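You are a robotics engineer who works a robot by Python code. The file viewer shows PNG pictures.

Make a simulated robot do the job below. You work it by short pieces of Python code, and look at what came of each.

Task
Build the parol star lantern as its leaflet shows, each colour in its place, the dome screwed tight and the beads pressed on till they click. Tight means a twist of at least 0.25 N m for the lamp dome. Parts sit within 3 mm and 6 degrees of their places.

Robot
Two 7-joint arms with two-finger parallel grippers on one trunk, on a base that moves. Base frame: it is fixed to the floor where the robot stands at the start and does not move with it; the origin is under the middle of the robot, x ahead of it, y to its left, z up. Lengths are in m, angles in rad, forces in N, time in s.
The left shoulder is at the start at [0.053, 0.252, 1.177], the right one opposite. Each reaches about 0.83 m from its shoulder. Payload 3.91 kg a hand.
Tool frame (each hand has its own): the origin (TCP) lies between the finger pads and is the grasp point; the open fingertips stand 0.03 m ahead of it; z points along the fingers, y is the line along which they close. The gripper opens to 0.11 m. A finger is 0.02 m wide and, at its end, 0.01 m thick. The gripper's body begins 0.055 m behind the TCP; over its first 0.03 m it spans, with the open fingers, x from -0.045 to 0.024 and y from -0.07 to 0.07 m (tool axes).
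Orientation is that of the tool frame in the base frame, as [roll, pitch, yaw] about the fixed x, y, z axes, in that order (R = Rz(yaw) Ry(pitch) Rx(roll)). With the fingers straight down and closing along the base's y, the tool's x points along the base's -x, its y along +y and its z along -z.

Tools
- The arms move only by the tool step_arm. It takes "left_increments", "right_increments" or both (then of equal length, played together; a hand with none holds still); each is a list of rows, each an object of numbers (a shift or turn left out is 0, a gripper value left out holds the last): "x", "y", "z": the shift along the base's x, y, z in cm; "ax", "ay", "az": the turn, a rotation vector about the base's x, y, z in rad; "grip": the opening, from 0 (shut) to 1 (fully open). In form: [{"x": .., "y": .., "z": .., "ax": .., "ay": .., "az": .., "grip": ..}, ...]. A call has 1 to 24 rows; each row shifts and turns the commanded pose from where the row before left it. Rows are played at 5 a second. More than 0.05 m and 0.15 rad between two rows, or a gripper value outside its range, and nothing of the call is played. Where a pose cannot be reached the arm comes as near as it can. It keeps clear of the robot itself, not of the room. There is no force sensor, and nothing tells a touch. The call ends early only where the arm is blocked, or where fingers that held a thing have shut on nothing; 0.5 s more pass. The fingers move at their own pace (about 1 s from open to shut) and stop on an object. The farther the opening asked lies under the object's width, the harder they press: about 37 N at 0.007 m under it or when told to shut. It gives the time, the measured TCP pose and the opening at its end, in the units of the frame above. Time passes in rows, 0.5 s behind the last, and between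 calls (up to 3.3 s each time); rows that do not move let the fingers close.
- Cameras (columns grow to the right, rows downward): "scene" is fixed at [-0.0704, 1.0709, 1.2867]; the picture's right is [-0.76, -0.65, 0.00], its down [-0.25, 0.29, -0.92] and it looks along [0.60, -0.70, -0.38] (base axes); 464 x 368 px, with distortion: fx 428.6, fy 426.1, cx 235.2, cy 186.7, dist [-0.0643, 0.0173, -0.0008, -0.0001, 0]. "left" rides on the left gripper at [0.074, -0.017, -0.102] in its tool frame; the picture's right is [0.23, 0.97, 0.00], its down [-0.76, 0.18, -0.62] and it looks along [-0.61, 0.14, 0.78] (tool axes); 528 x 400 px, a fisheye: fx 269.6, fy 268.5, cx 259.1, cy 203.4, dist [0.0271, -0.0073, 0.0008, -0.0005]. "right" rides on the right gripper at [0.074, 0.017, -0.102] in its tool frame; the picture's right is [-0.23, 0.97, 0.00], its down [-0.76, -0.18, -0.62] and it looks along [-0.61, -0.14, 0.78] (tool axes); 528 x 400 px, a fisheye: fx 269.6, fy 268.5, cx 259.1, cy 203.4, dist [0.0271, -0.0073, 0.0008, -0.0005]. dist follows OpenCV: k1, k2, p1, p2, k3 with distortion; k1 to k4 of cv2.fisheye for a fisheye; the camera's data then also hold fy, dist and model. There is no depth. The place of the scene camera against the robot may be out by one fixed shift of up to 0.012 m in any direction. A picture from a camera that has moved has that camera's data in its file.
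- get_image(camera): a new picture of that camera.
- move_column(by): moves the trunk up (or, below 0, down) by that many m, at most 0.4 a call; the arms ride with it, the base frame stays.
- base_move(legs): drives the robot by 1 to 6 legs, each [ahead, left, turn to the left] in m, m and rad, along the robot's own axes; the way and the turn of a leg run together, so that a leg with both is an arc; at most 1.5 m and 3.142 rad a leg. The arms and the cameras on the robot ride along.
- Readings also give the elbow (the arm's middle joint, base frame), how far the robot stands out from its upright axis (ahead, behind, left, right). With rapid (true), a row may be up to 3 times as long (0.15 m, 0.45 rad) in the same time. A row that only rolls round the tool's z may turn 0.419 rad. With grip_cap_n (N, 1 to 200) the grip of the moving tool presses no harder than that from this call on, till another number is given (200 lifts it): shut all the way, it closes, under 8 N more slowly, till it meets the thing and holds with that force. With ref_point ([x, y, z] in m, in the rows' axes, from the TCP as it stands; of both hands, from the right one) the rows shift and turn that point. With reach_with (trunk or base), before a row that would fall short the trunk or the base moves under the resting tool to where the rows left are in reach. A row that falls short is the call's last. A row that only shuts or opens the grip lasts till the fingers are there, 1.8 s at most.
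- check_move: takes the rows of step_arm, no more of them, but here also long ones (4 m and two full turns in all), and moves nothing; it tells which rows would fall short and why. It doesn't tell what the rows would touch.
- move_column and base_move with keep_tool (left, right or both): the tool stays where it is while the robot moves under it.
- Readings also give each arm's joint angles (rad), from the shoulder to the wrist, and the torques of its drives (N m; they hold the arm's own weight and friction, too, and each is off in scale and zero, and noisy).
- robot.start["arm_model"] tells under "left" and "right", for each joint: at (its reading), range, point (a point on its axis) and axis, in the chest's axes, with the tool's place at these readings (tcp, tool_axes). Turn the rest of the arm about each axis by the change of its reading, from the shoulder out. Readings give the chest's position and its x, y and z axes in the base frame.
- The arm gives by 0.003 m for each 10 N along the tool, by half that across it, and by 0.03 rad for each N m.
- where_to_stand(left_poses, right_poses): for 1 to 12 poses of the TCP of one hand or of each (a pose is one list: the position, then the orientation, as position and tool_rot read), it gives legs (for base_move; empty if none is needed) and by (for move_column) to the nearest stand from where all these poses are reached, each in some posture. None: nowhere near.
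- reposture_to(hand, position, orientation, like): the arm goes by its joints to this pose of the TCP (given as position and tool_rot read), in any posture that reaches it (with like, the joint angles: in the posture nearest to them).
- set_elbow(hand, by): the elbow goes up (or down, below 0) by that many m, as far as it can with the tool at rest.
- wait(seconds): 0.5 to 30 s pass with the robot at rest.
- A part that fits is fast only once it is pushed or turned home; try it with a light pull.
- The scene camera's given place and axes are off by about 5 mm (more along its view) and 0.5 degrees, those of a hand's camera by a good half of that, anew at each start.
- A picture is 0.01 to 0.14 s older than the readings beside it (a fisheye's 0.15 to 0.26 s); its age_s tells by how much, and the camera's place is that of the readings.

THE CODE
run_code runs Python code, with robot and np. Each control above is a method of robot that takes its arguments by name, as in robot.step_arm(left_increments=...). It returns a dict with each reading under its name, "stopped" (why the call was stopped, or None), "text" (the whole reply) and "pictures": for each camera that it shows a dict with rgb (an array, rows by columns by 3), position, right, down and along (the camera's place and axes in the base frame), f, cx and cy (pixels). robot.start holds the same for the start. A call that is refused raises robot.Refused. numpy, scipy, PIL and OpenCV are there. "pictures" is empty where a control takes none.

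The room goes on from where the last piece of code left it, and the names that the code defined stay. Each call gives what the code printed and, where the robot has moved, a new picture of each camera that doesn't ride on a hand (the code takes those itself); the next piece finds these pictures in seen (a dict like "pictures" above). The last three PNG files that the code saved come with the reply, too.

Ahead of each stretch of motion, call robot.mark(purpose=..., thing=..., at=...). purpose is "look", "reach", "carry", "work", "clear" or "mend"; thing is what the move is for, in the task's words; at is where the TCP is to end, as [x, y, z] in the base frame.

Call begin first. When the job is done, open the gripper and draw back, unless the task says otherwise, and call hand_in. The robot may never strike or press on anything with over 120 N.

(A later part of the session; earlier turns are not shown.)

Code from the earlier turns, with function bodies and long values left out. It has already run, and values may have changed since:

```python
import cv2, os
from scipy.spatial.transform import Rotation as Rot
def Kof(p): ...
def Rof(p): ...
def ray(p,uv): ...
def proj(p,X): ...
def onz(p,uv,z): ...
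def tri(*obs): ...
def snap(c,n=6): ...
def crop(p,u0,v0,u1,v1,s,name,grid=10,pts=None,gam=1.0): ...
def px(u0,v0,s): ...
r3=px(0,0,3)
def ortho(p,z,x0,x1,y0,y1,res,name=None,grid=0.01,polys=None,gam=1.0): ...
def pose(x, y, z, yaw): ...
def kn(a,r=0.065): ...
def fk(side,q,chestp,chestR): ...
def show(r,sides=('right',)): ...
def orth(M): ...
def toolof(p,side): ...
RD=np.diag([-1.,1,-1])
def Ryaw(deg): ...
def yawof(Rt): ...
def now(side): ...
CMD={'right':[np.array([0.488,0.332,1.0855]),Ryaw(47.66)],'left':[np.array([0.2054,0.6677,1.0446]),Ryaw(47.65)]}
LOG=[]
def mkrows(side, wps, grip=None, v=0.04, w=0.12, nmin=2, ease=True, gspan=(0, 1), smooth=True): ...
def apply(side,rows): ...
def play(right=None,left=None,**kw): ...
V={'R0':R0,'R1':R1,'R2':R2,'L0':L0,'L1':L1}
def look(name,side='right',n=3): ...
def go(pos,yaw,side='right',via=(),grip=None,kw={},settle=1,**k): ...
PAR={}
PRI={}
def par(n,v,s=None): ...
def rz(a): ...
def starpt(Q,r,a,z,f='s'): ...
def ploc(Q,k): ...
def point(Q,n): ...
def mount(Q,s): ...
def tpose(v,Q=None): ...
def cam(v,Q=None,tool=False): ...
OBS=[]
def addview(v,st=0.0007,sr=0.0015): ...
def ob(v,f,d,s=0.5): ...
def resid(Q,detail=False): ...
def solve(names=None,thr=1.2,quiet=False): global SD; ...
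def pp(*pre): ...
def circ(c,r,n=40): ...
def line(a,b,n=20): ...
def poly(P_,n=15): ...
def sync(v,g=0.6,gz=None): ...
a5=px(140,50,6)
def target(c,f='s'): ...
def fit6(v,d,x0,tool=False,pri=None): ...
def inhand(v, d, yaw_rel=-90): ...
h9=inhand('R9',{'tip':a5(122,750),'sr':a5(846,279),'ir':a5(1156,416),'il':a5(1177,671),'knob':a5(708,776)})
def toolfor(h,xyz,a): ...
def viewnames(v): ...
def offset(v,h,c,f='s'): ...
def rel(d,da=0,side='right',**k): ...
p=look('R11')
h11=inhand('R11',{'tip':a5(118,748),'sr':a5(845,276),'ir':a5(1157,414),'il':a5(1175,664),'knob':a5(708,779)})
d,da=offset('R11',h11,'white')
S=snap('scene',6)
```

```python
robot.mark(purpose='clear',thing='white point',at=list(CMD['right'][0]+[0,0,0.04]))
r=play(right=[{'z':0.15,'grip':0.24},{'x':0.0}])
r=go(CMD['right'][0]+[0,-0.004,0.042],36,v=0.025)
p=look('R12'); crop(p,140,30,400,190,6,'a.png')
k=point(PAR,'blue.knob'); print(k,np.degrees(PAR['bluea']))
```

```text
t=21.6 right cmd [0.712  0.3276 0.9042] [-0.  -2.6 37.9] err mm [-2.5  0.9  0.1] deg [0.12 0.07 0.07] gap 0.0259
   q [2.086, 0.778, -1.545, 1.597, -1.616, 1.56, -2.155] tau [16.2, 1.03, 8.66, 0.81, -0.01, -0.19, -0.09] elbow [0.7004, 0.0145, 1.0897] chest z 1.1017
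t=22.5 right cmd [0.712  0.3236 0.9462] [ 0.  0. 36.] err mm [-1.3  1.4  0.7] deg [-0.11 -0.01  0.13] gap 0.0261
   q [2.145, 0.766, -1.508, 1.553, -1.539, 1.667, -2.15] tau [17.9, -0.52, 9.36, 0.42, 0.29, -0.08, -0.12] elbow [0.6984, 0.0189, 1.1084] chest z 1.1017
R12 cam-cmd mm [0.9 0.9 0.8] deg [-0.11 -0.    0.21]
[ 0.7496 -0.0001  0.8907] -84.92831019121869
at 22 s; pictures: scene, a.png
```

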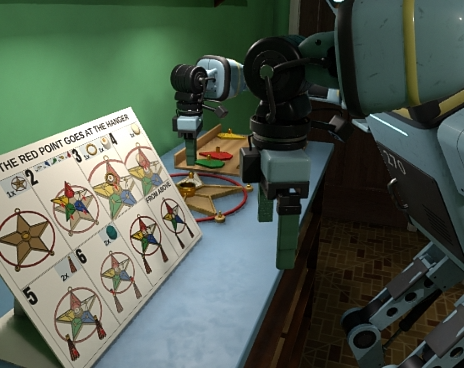

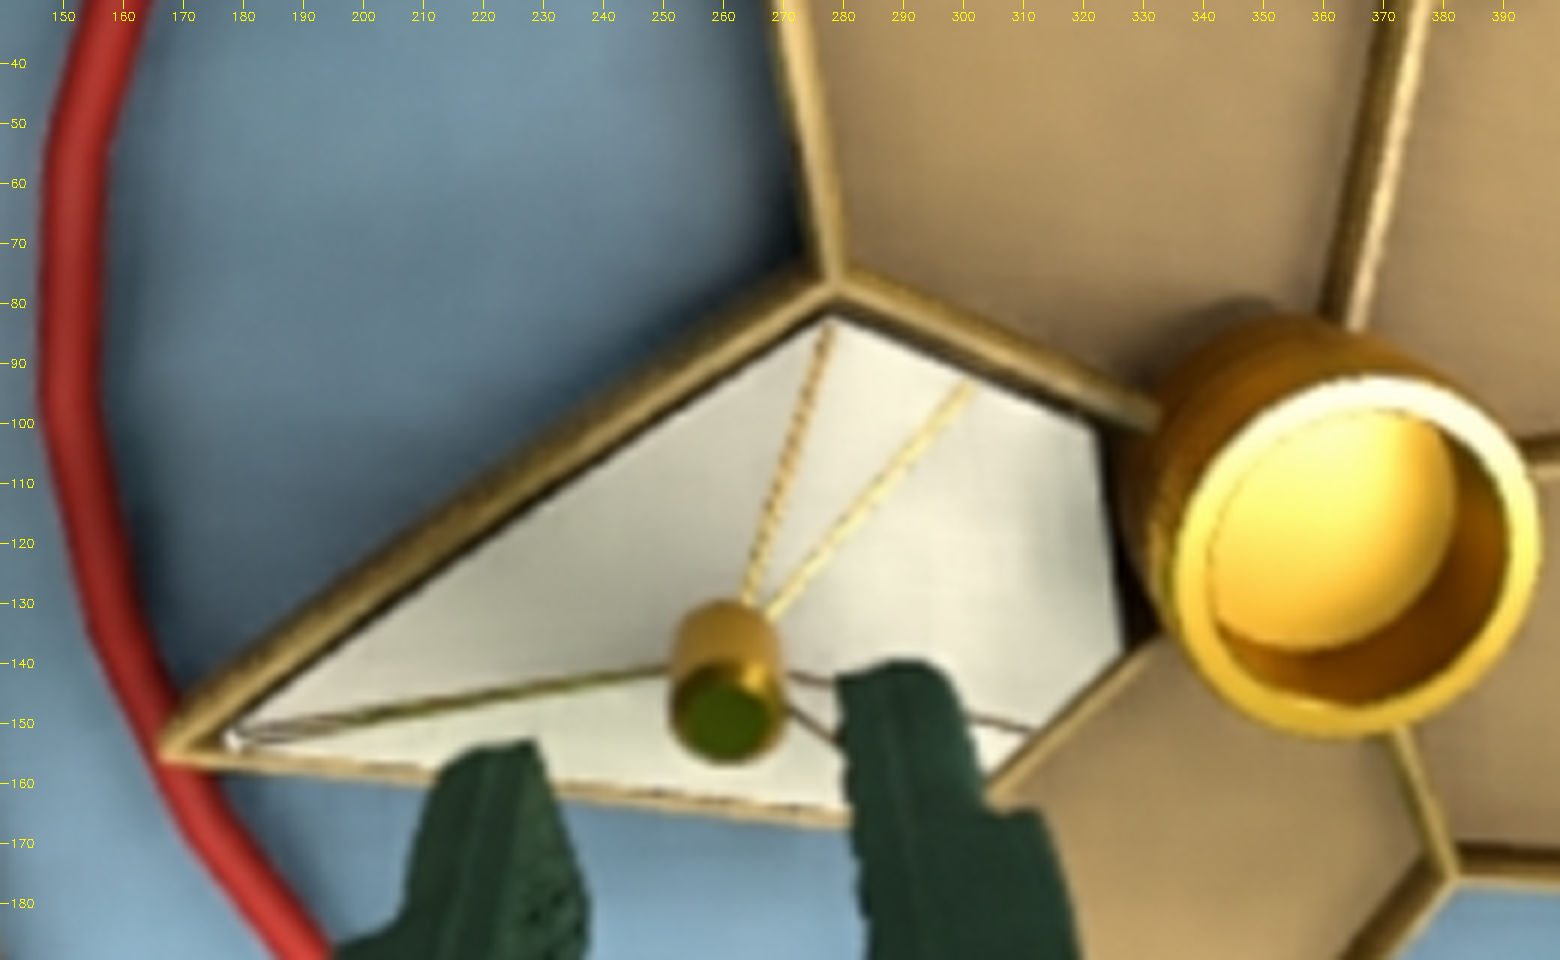

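```python
a12=px(140,30,6)
ob('R12',a12,{'tip.W':(162,752),'in.BW':(836,288),'in.RY':(1455,879),'hub':(1357,556)})
solve(viewnames('R12'),thr=1.8); pp('R12')
x=fit6('R12',{'tip':a12(226,742),'sr':a12(831,318),'ir':a12(1098,432),'il':a12(1126,652),'knob':a12(726,720)},[.713,.329,.866,0,0,-0.92]); print(target('white'))
if np.abs(np.degrees(x[3:5])).max()<2.5:
    sync('R12',0.5)
    robot.mark(purpose='reach',thing='blue point',at=[k[0],k[1],0.907])
    r=go((k[0],k[1],0.935),10,via=[((k[0]-0.003,k[1]+0.03,0.95),12)],v=0.04,settle=2)
    p=look('R13'); crop(p,0,0,528,300,3,'a.png',50); crop(p,140,30,400,190,6,'b.png')
```

```text
rms px 0.4707322604273976
[(('R12', 'tip.W'), array([2.8, 0.4]))]
R12tx=-1.6(0.3); R12rx=-0.00d(0.08); R12ty=0.1(0.4); R12ry=0.02d(0.09); R12tz=-3.0(0.8); R12rz=0.08d(0.09)
pos [0.7126 0.3271 0.8698] rpy [ -1.2   0.2 -53.3] sd [0.3 0.2 0.7] [0.9 0.5 0.3] res 0.39349793907115327
(array([0.7134, 0.3289]), np.float64(307.10560003182485))
t=24.9 right cmd [ 0.7496 -0.0001  0.935 ] [ 0.  0. 10.] err mm [-2.   0.4 -0.1] deg [-0.01 -0.06 -0.05] gap 0.0261
   q [2.14, 1.709, -1.503, 2.053, -1.527, 1.669, -2.138] tau [5.2, 0.01, 8.77, 0.31, 0.3, -0.24, -0.1] elbow [0.6005, -0.2703, 1.0931] chest z 1.1015
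R13 cam-cmd mm [0.1 1.4 1.2] deg [-0.04 -0.   -0.02]
at 25 s; pictures: scene, a.png, b.png
```

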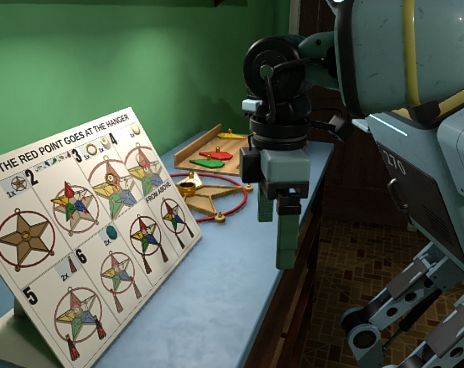

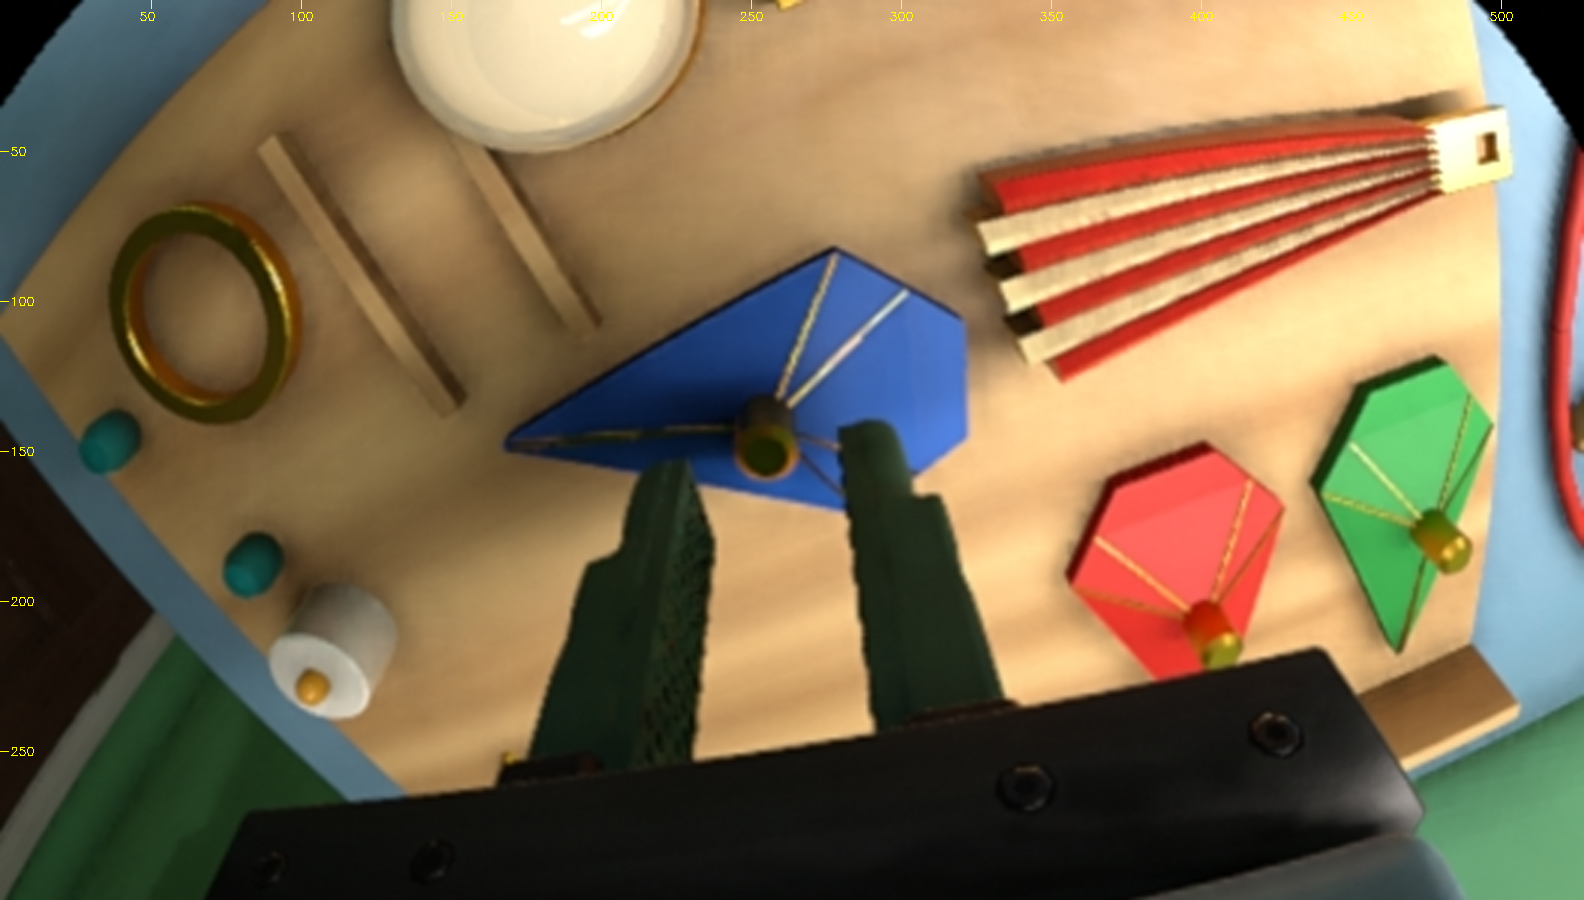

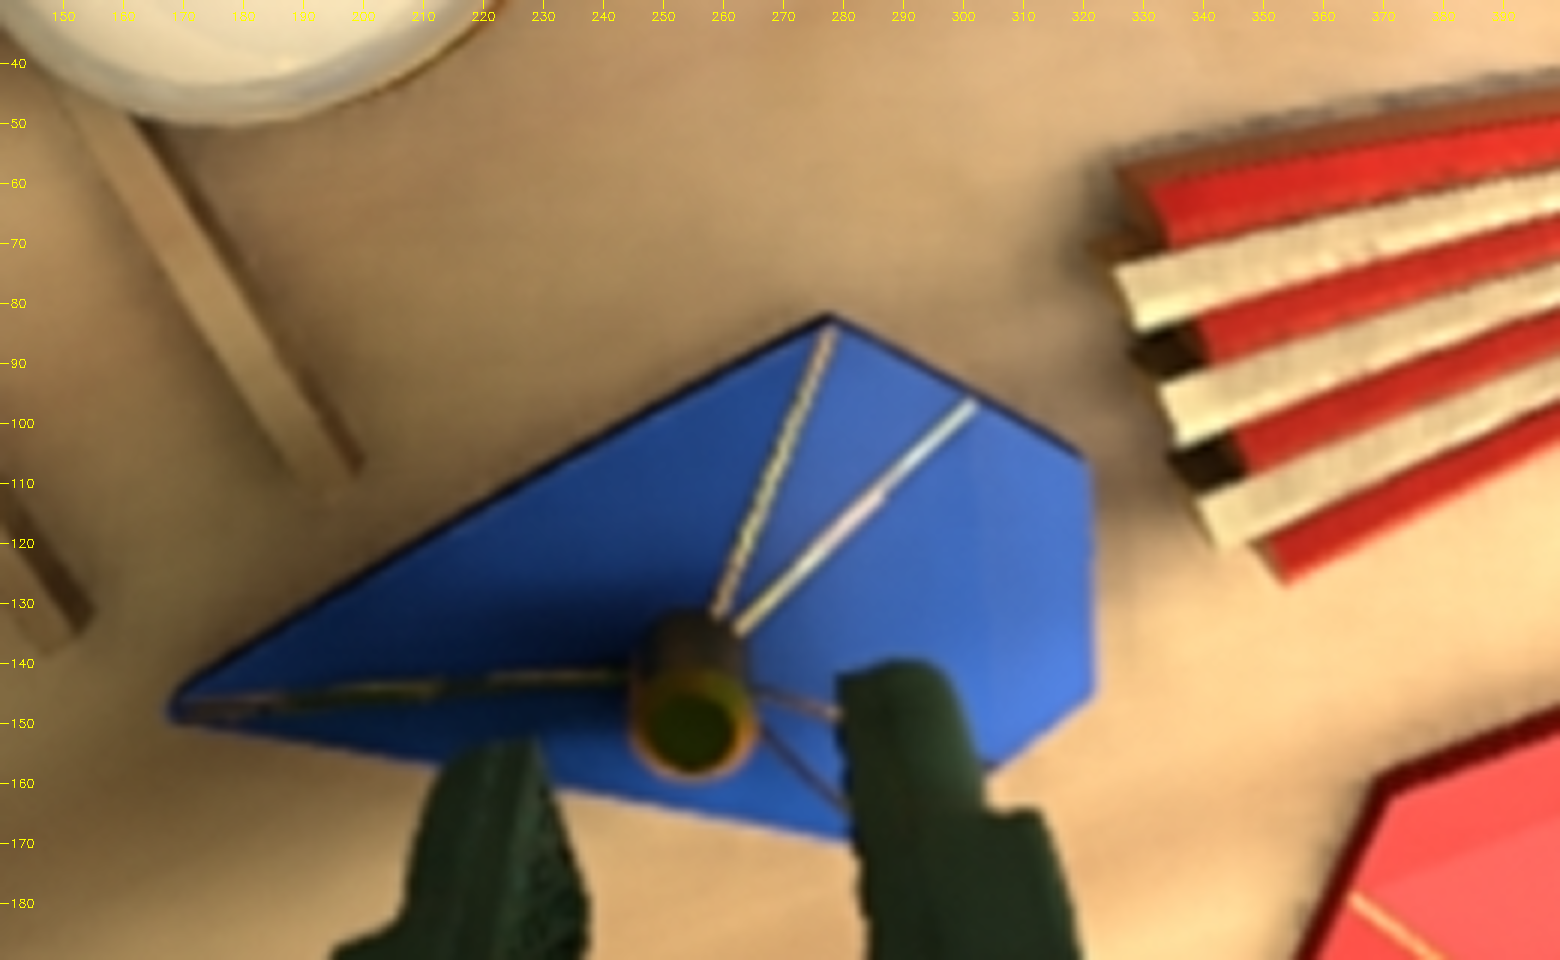

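```python
p=look('R13b')
def shift(a,b,box):
    u0,v0,u1,v1=box; g=lambda p:cv2.cvtColor(p['rgb'][v0:v1,u0:u1],cv2.COLOR_RGB2GRAY).astype(np.float32)
    W=np.eye(2,3,dtype=np.float32); return cv2.findTransformECC(g(a),g(b),W,cv2.MOTION_TRANSLATION)[1][:,2]
print(shift(V['R13'],p,(300,30,500,200)),p['age_s'],V['R13']['age_s'])
OBS[:]=[o for o in OBS if o[0] not in('R12','R11','R10')]
for k_ in 'xyz': PRI['R5t'+k_]=(0,0.002)
ob('R13b',a12,{'blue.tip':(168,714),'blue.sr':(830,324),'blue.ir':(1090,464),'blue.il':(1096,694),'blue.knob':(692,732)})
ob('R13b',r3,{'green.knob':(1452,554),'green.tip':(1399,653),'green.sl':(1493,425),'green.sr':(1322,492),'green.il':(1445,363),'green.ir':(1365,391),'red.sl':(1285,508),'red.sr':(1074,588),'red.il':(1212,451),'red.ir':(1118,488),'red.knob':(1221,653),'free.flame':(312,687)},0.7)
solve(); pp('right','s','R13','z','p','blue','green','red','Rt','Ri','Rp')
```

```text
R13b cam-cmd mm [0.1 1.4 1.2] deg [-0.04 -0.   -0.02]
[-0.0023  0.0005] 0.24 0.24
rms px 0.44577913785922185
[(('L0', 'green.ir'), array([-1.8,  0.4])), (('R5', 'white.tip'), array([-0.2,  1.4])), (('R7', 'hub'), array([0.1, 1.2])), (('R13b', 'green.ir'), array([1.5, 0.4])), (('R13b', 'red.il'), array([ 1.2, -0.2])), (('R0', 'finger-1-1'), array([-0. , -1.6])), (('R0', 'finger-11'), array([0.2, 1.3]))]
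righttx=-1.9(0.6); rightrx=-0.11d(0.11); rightty=0.3(0.3); rightry=0.09d(0.08); righttz=2.3(0.9); rightrz=-0.06d(0.08); sx=671.1(0.8); sy=384.9(0.7); sa=19.14d(0.11); Rt=144.7(0.5); Ri=62.4(0.3); zr=864.3(1.3); Rp=163.2(0.5); zp=860.4(1.4); zpin=875.3(2.0); zh=881.1(1.4); pa=64.0(0.3); pxs=-19.2(0.2); pw=33.1(0.2); pxi=-45.6(0.2); pwi=14.3(0.1); ze=866.1(1.1); zk=890.8(1.1); redx=811.8(0.8); redy=117.2(0.5); reda=22.24d(0.31); greenx=781.9(0.8); greeny=189.0(0.5); greena=22.40d(0.35); bluex=750.1(0.8); bluey=-0.1(0.5); bluea=-84.86d(0.23); R13btx=-0.6(0.5); R13brx=0.07d(0.09); R13bty=0.3(0.5); R13bry=0.02d(0.08); R13btz=-0.4(0.5); R13brz=-0.03d(0.08)
at 25 s; pictures: none, as the robot has not moved
```

```python
def grasp_point(c,v,yaw,name):
    sync(v,0.6); k=point(PAR,c+'.knob')
    rows=mkrows('right',[((k[0],k[1],0.9072),Ryaw(yaw))],v=0.014)+[{'x':0.0},{'grip':0.0}]
    r=play(right=rows,grip_cap_n=10); return look(name)
p=grasp_point('blue','R13b',10,'R14'); crop(p,140,50,400,210,6,'a.png')
def carry_point(c,yaw0,dyaw,name,zc=0.945,zh=0.918):
    xy,a=target(c); c0=CMD['right'][0].copy(); yaw=yaw0+dyaw
    u=np.r_[xy-c0[:2],0]; u/=np.linalg.norm(u); e=np.r_[xy,zc]
    robot.mark(purpose='carry',thing=c+' point',at=[*xy,0.906])
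    s0=np.r_[c0[:2],zc]
    r=go((*xy,zh),yaw,via=[(s0-[0,0,0.012],yaw0),(s0+u*0.015,yaw0+0.03*dyaw),((s0+e)/2,yaw0+dyaw/2),(e-u*0.015,yaw),(e-[0,0,0.010],yaw)],v=0.028,settle=3)
    return r,look(name)
if LOG[-1][0]['right_finger_gap']>0.01:
    r,p=carry_point('blue',10,target('blue')[1]-360-np.degrees(PAR['bluea']),'R15'); crop(p,140,50,400,210,6,'b.png'); crop(p,0,0,528,300,3,'c.png',50)
```

```text
t=27.2 right cmd [ 0.7501 -0.0001  0.9072] [ 0.  0. 10.] err mm [-0.3 -1.1 -0.3] deg [-0.08 -0.07 -0.05] gap 0.0122
   q [2.086, 1.714, -1.545, 2.051, -1.564, 1.583, -2.145] tau [5.38, -0.1, 9.12, 0.75, 0.19, -0.06, -0.06] elbow [0.5986, -0.2716, 1.0943] chest z 1.1015
R14 cam-cmd mm [ 0.7 -0.6  0.3] deg [-0.    0.1  -0.01]
t=31.1 right cmd [0.6309 0.3273 0.918 ] [  0.   0. -30.] err mm [-0.8 -1.1 -0.1] deg [ 0.08 -0.05 -0.18] gap 0.0121
   q [2.11, 0.745, -1.539, 1.794, -1.555, 1.606, -0.733] tau [16.65, 0.51, 9.58, 0.85, 0.2, -0.2, -0.1] elbow [0.6975, 0.0266, 1.0971] chest z 1.1033
R15 cam-cmd mm [ 1.1 -0.8  1.8] deg [ 0.06 -0.03 -0.08]
at 31 s; pictures: scene, a.png, b.png, c.png
```

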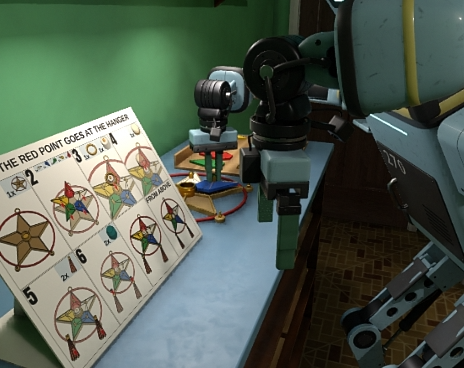

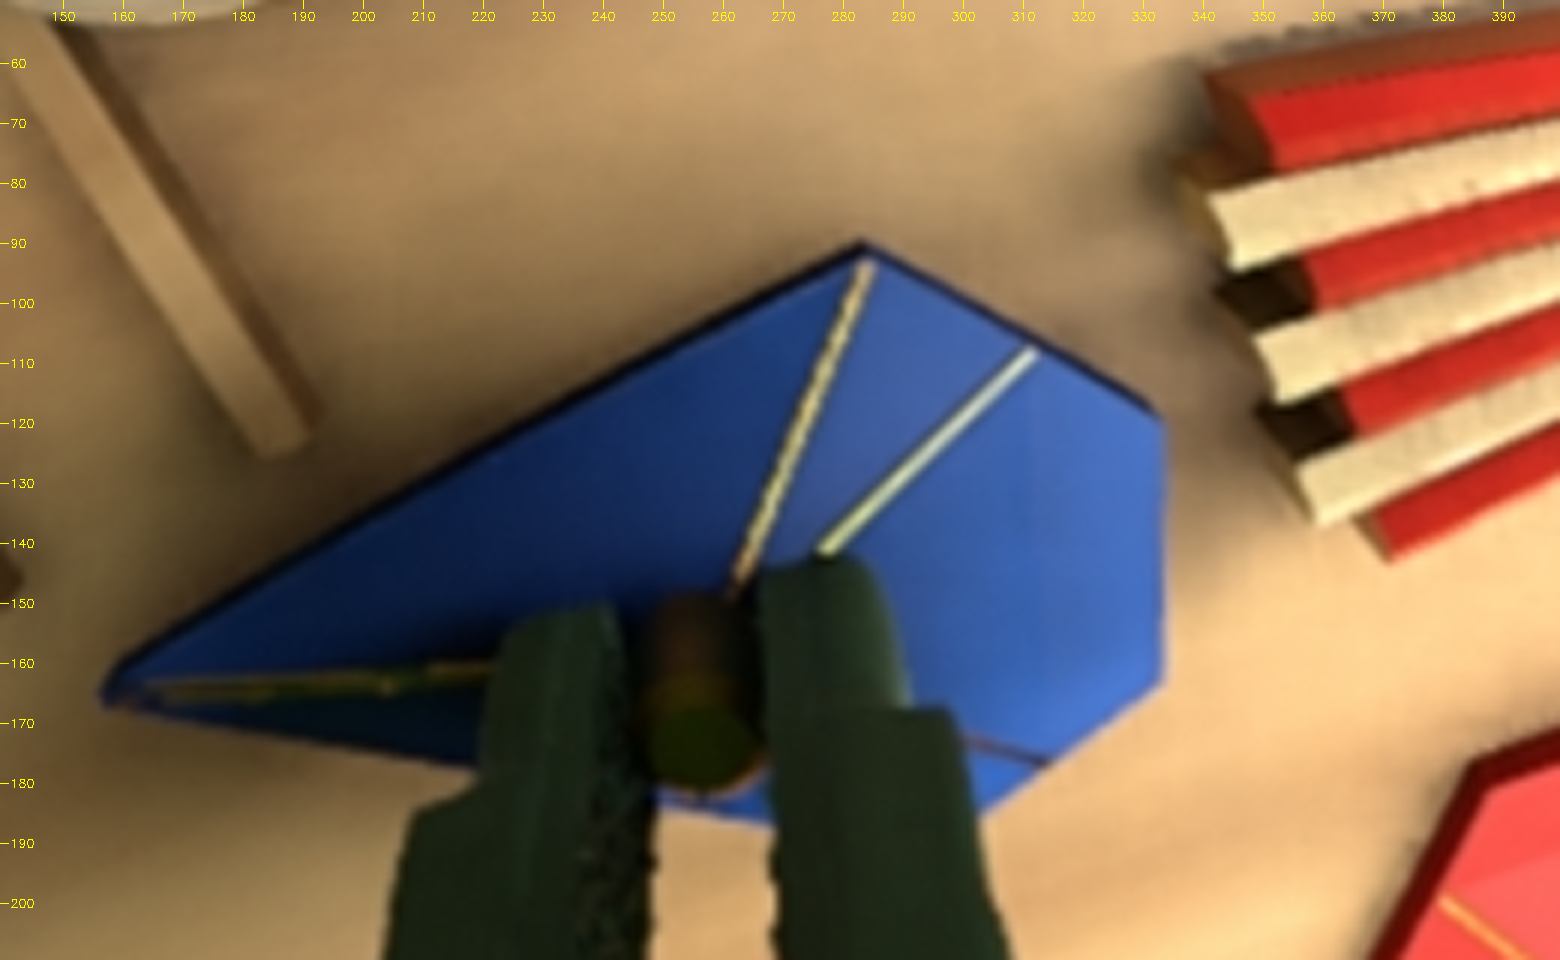

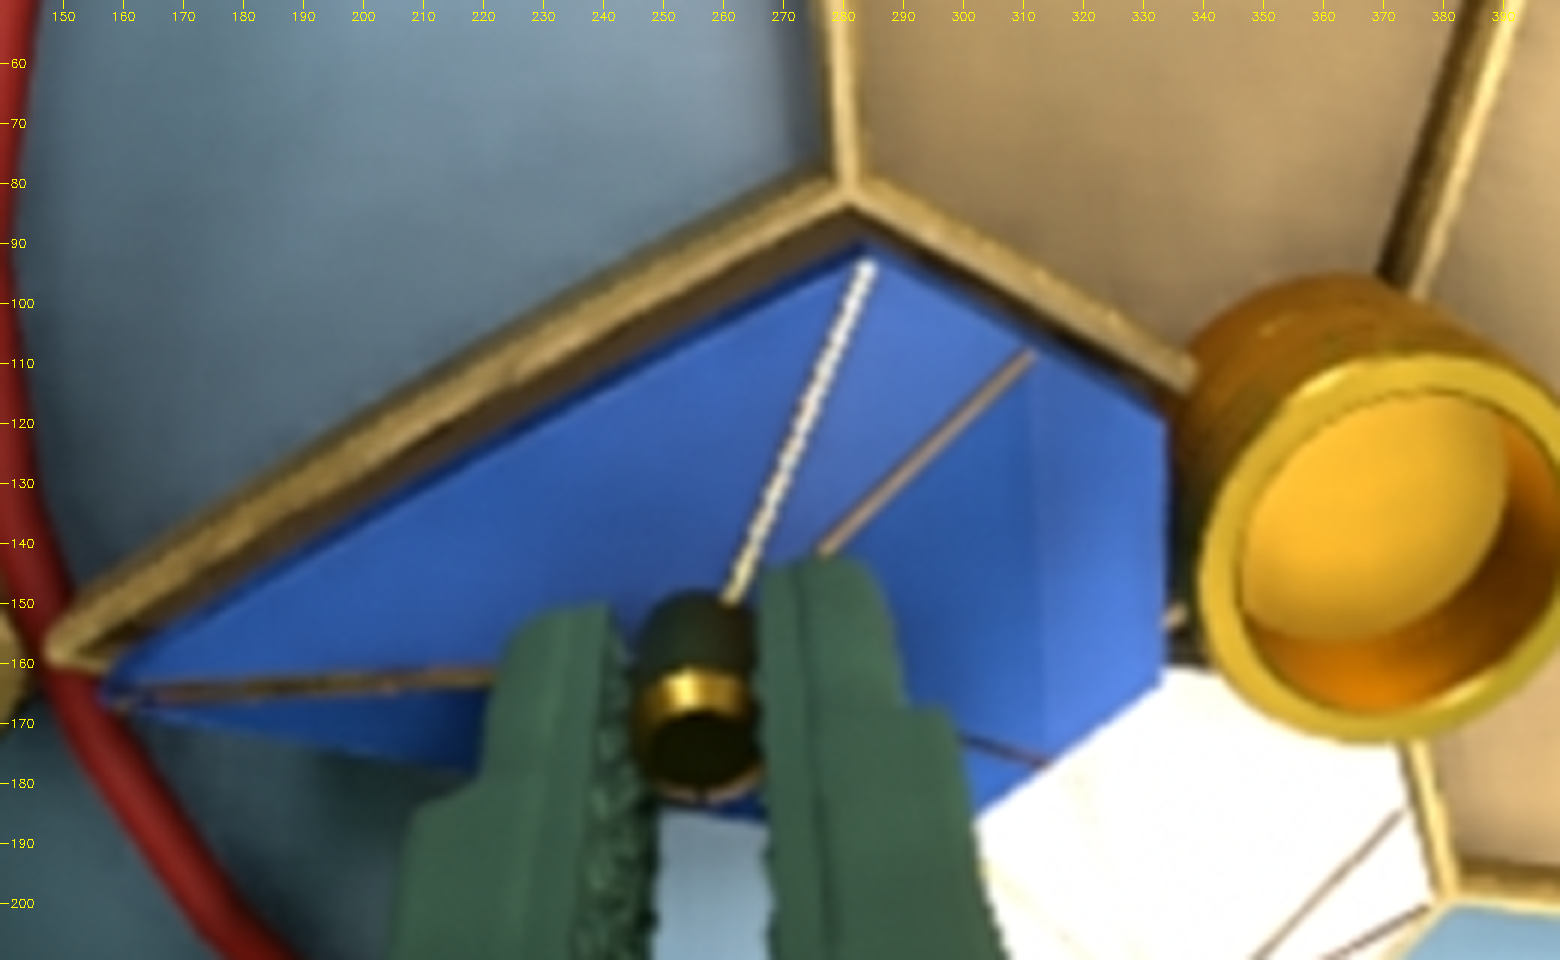

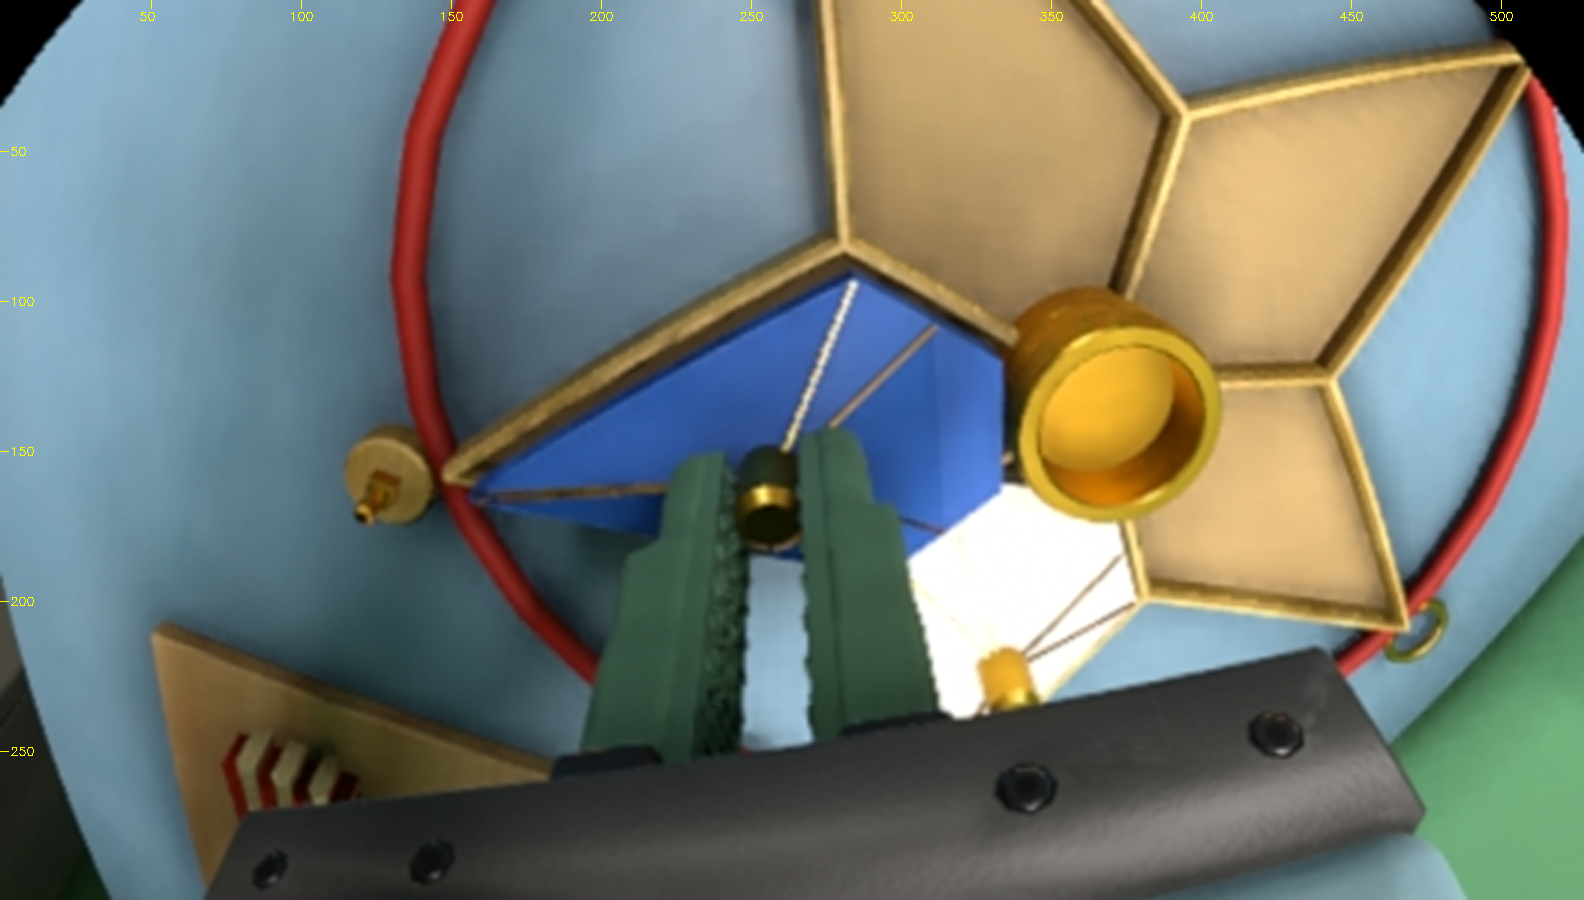

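```python
ob('R15',a5,{'tip.B':(47,655),'in.GB':(849,197),'in.WR':(1446,897)})
ob('R15',r3,{'in.YG':(1187,117),'in.RY':(1336,379),'tip.R':(1405,627),'tip.Y':(1526,60),'hub':(1120,424),'post.B':(388,478),'pin.B':(362,517)},0.6)
solve(thr=1.5); pp('right','s','R15','z','Rt','Ri','Rp')
h=inhand('R15',{'tip':a5(100,699),'sr':a5(869,258),'ir':a5(1167,426),'il':a5(1164,683),'knob':a5(701,750)},-95)
def offset(v,h,c,f='s'):
    t,Rt=tpose(v); U=Rt@RD; pos=t+U@h[:3]; e=Rot.from_matrix(U@Rot.from_euler('xyz',h[3:]).as_matrix()).as_euler('xyz',degrees=True)
    xy,a=target(c,f); da=(a-e[2]+180)%360-180; d=np.r_[xy,PAR['zr']+0.0008]-pos
    print('panel',pos,e.round(1),'need mm',(d*1000).round(1),'deg',round(da,2)); return d,da
d,da=offset('R15',h,'blue')
def lower(d,da,name):
    c0=CMD['right'][0].copy(); R1_=rz(np.radians(da))@CMD['right'][1]
    r=go(c0+d,R1_,via=[(c0+d*[1,1,0.25],R1_)],v=0.004,settle=2); return look(name)
if np.linalg.norm(d[:2])<0.004:
    p=lower(d,da,'R16'); crop(p,140,50,400,210,6,'a.png')
```

```text
rms px 0.5068487946188064
[(('L0', 'green.ir'), array([-1.7,  0.4])), (('R15', 'in.RY'), array([-1.9,  0.5])), (('R15', 'tip.Y'), array([ 2.9, -1.2])), (('R0', 'finger-1-1'), array([ 0.1, -1.5]))]
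righttx=-1.6(0.5); rightrx=-0.08d(0.10); rightty=0.2(0.3); rightry=0.13d(0.08); righttz=1.8(0.9); rightrz=-0.05d(0.08); sx=670.7(0.6); sy=384.2(0.5); sa=19.07d(0.10); Rt=144.4(0.4); Ri=62.2(0.2); zr=865.3(1.1); Rp=162.8(0.5); zp=860.9(1.2); zpin=876.9(1.2); zh=881.9(1.2); ze=866.7(1.0); zk=891.4(1.0); R15tx=-0.2(0.4); R15rx=0.07d(0.09); R15ty=0.6(0.6); R15ry=-0.02d(0.08); R15tz=0.2(0.5); R15rz=0.08d(0.08)
in hand mm [ -1.5  -0.2 -39.7] rpy [ -1.2   0.  -95.1] res 0.3
panel [0.6304 0.3278 0.8802] [  -1.2    0.2 -125.1] need mm [  0.1  -1.1 -14.1] deg 0.22
t=32.6 right cmd [0.631  0.3261 0.9039] [  0.    0.  -29.8] err mm [-1.1 -0.8  1.4] deg [ 0.13 -0.07 -0.39] gap 0.0121
   q [2.086, 0.749, -1.548, 1.801, -1.576, 1.585, -0.733] tau [15.18, 0.37, 8.26, 0.99, 0.19, -0.18, -0.06] elbow [0.6979, 0.0237, 1.0909] chest z 1.1033
R16 cam-cmd mm [ 0.2 -1.4  2.8] deg [ 0.08  0.06 -0.29]
at 33 s; pictures: scene, a.png
```

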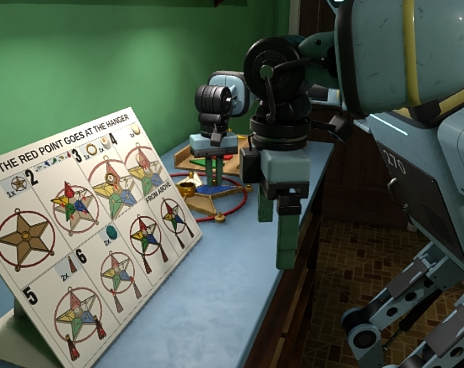

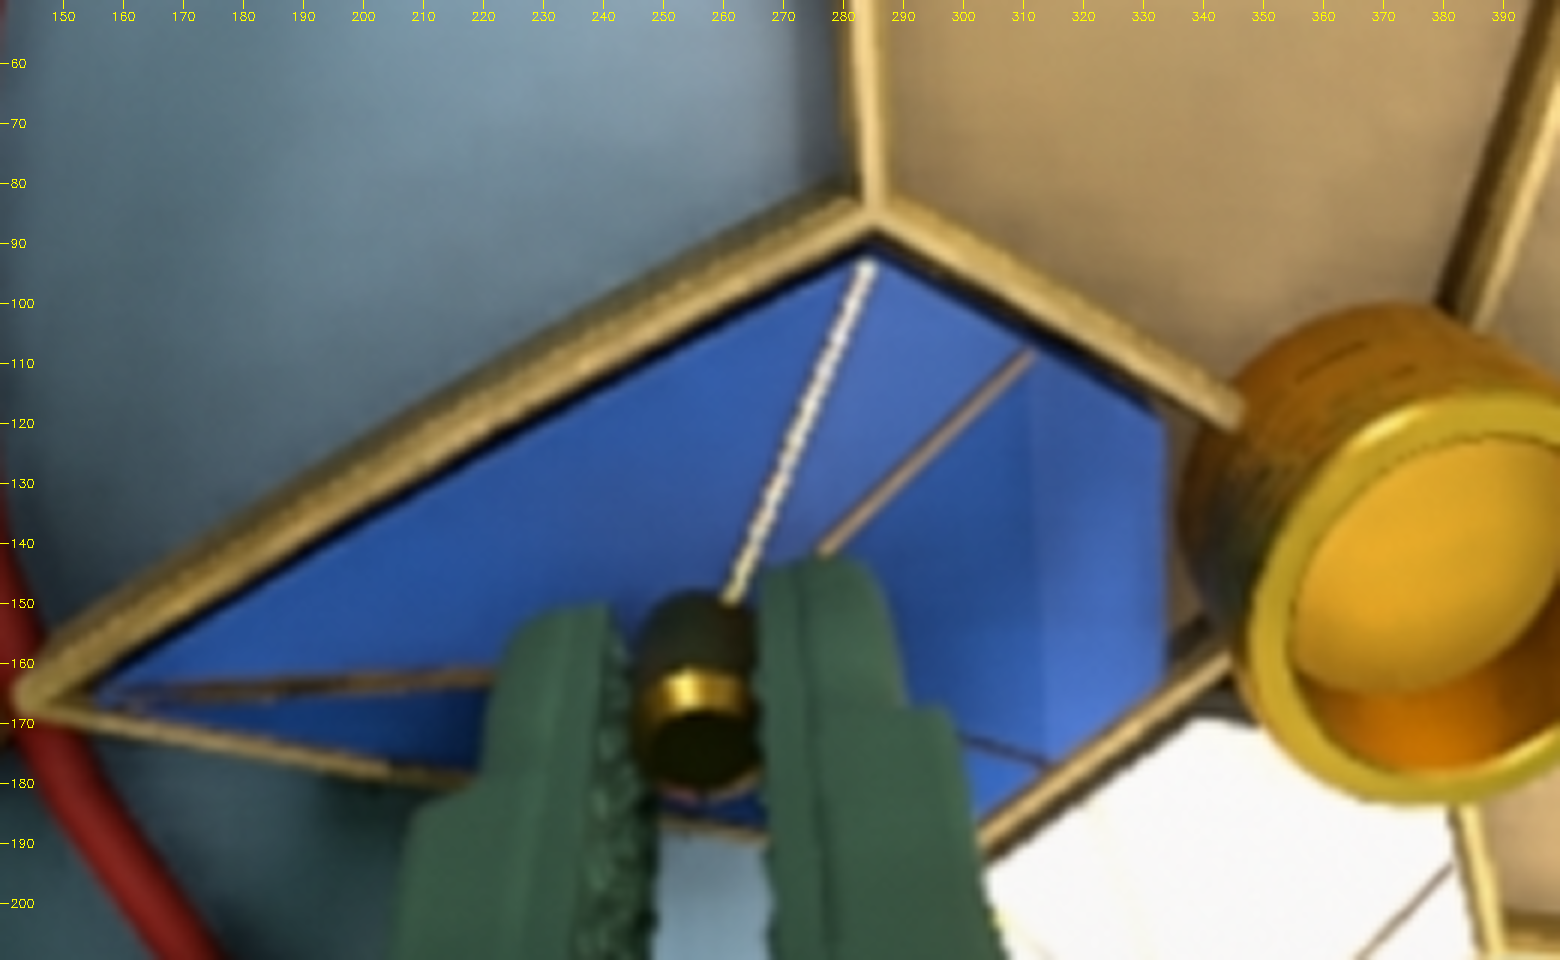

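```python
def release_and_go(thing,pos,yaw,nxt,zt,grip=0.24,zc=0.95,grip2=None,name=None,up=0.001):
    c0=CMD['right'][0].copy(); R0_=CMD['right'][1].copy(); y0=yawof(R0_)[2]
    robot.mark(purpose='clear',thing=thing,at=[c0[0],c0[1],zc])
    play(right=[{'z':up*100,'grip':grip},{'x':0.0}])
    robot.mark(purpose='reach',thing=nxt,at=[pos[0],pos[1],zt])
    s0=np.r_[c0[:2],zc]; e=np.r_[pos[:2],zc]; u=(e-s0)/np.linalg.norm(e-s0); dy=yaw-y0
    r=go(pos,yaw,via=[(s0-[0,0,0.015],y0),(s0+u*0.02,y0+0.04*dy),((s0+e)/2,y0+dy/2),(e-u*0.025,yaw-0.03*dy)],v=0.038,w=0.14,settle=3,grip=grip2,gspan=(0.25,0.7))
    return look(name)
k=point(PAR,'green.knob')
p=release_and_go('blue point',(k[0],k[1],0.935),-66,'green point',0.907,name='R17'); crop(p,0,0,528,300,3,'a.png',50); crop(p,140,30,400,190,6,'b.png')
```

```text
t=33.1 right cmd [0.631  0.3261 0.9049] [  0.    0.  -29.8] err mm [-0.6 -0.8  0.1] deg [ 0.08 -0.05 -0.39] gap 0.026
   q [2.086, 0.749, -1.55, 1.799, -1.578, 1.585, -0.733] tau [14.99, 0.22, 8.48, 0.88, 0.27, -0.12, -0.07] elbow [0.6954, 0.025, 1.0917] chest z 1.1033
t=35.4 right cmd [0.7815 0.1888 0.935 ] [  0.   0. -66.] err mm [-1.  -1.8 -0.1] deg [ 0.16 -0.22 -0.15] gap 0.026
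   q [2.152, 1.143, -1.546, 1.689, -1.541, 1.639, -0.607] tau [14.39, -1.07, 9.35, 0.73, 0.19, -0.15, -0.06] elbow [0.6953, -0.1066, 1.1048] chest z 1.1032
R17 cam-cmd mm [ 1.7 -2.   1.4] deg [ 0.05 -0.09 -0.1 ]
at 35 s; pictures: scene, a.png, b.png
```

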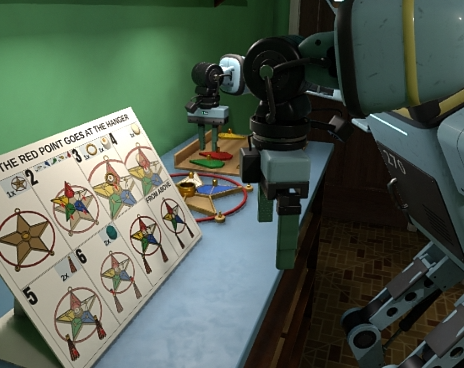

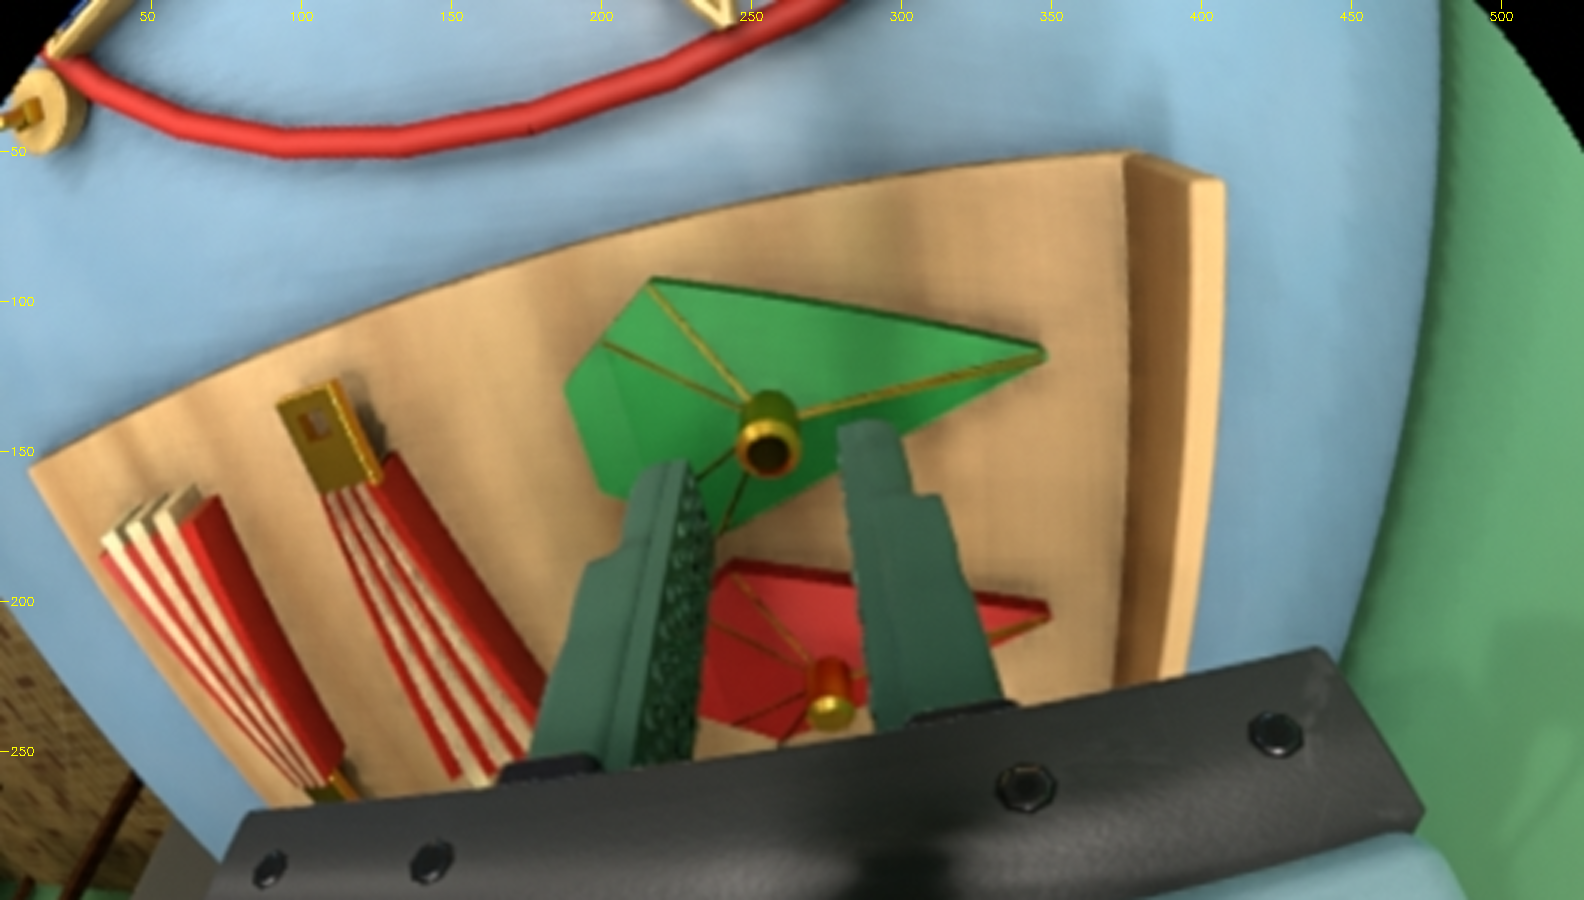

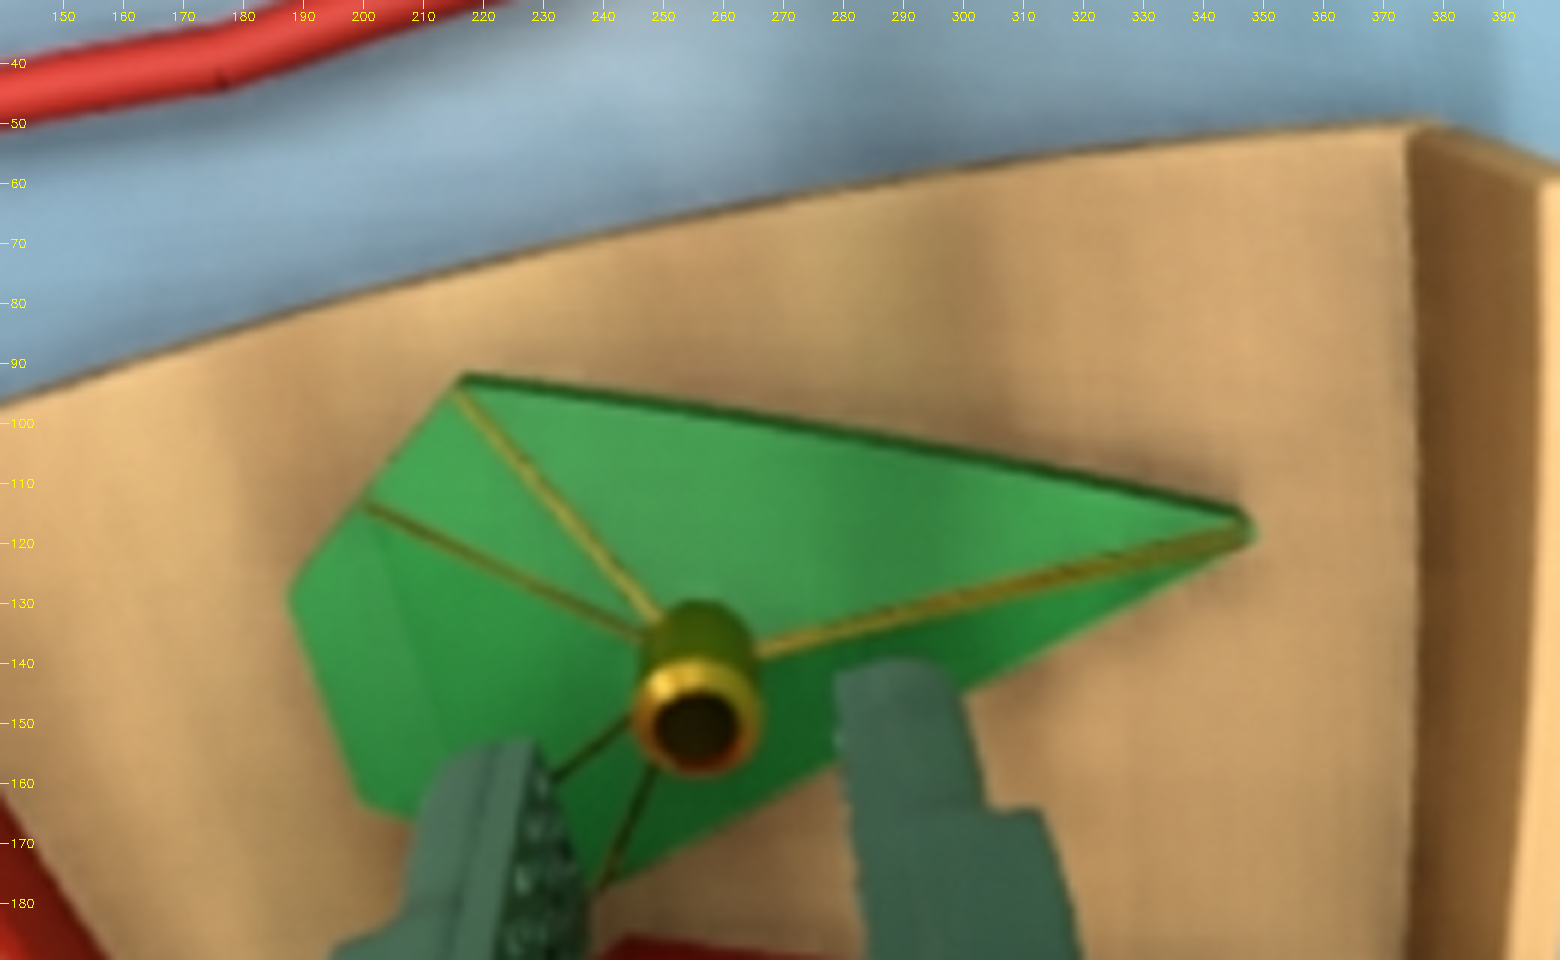

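```python
OBS[:]=[o for o in OBS if o[:2] not in (('R15','tip.Y'),('L0','green.ir'))]
ob('R17',a12,{'green.tip':(1256,533),'green.sl':(457,386),'green.il':(287,595),'green.ir':(361,804),'green.knob':(696,728)})
ob('R17',r3,{'red.knob':(831,713),'red.tip':(1052,617),'red.sl':(730,574),'post.B':(33,111),'tip.W':(729,27)},0.7)
solve(thr=1.5); pp('right','s','R17','z','green','red')
p=grasp_point('green','R17',-66,'R18')
if LOG[-1][0]['right_finger_gap']>0.01:
    r,p=carry_point('green',-66,target('green')[1]-np.degrees(PAR['greena']),'R19',zc=0.953); crop(p,110,50,370,210,6,'b.png'); crop(p,0,0,528,300,3,'c.png',50)
```

```text
rms px 0.4747580510840107
[(('R5', 'white.tip'), array([-0.3,  1.5])), (('R15', 'in.RY'), array([-1.6,  0.5])), (('R0', 'finger-1-1'), array([ 0.4, -1.5]))]
righttx=-1.0(0.5); rightrx=-0.18d(0.10); rightty=0.4(0.3); rightry=0.10d(0.08); righttz=1.6(0.8); rightrz=-0.04d(0.08); sx=670.7(0.5); sy=384.0(0.5); sa=19.06d(0.10); zr=865.5(1.0); zp=861.2(1.0); zpin=877.0(1.1); zh=882.0(1.1); ze=867.4(1.0); zk=892.0(0.9); redx=810.8(0.6); redy=116.7(0.4); reda=22.39d(0.28); greenx=781.3(0.5); greeny=188.3(0.4); greena=22.51d(0.21); R17tx=-0.7(0.5); R17rx=-0.00d(0.08); R17ty=1.5(0.6); R17ry=-0.00d(0.08); R17tz=-0.4(0.5); R17rz=0.03d(0.08)
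t=37.8 right cmd [0.7813 0.1883 0.9072] [  0.   0. -66.] err mm [-0.7 -1.7 -0.4] deg [ 0.05 -0.26 -0.15] gap 0.012
   q [2.098, 1.15, -1.56, 1.702, -1.573, 1.58, -0.604] tau [13.84, 0.52, 9.48, 0.83, 0.22, -0.21, -0.08] elbow [0.691, -0.1095, 1.0935] chest z 1.1032
R18 cam-cmd mm [-1.6 -1.1  1.4] deg [ 0.07 -0.12 -0.03]
t=44.0 right cmd [0.6036 0.4045 0.918 ] [ 0.   0.  74.5] err mm [-1.5 -1.9  0.9] deg [-0.21 -0.1  -0.31] gap 0.0119
   q [2.105, 0.499, -1.534, 1.567, -1.566, 1.613, -2.539] tau [18.39, 0.53, 9.59, 0.7, 0.23, -0.17, -0.09] elbow [0.6711, 0.1035, 1.0961] chest z 1.103
R19 cam-cmd mm [-0.9 -0.7  1.6] deg [-0.02 -0.06 -0.24]
at 44 s; pictures: scene, b.png, c.png
```

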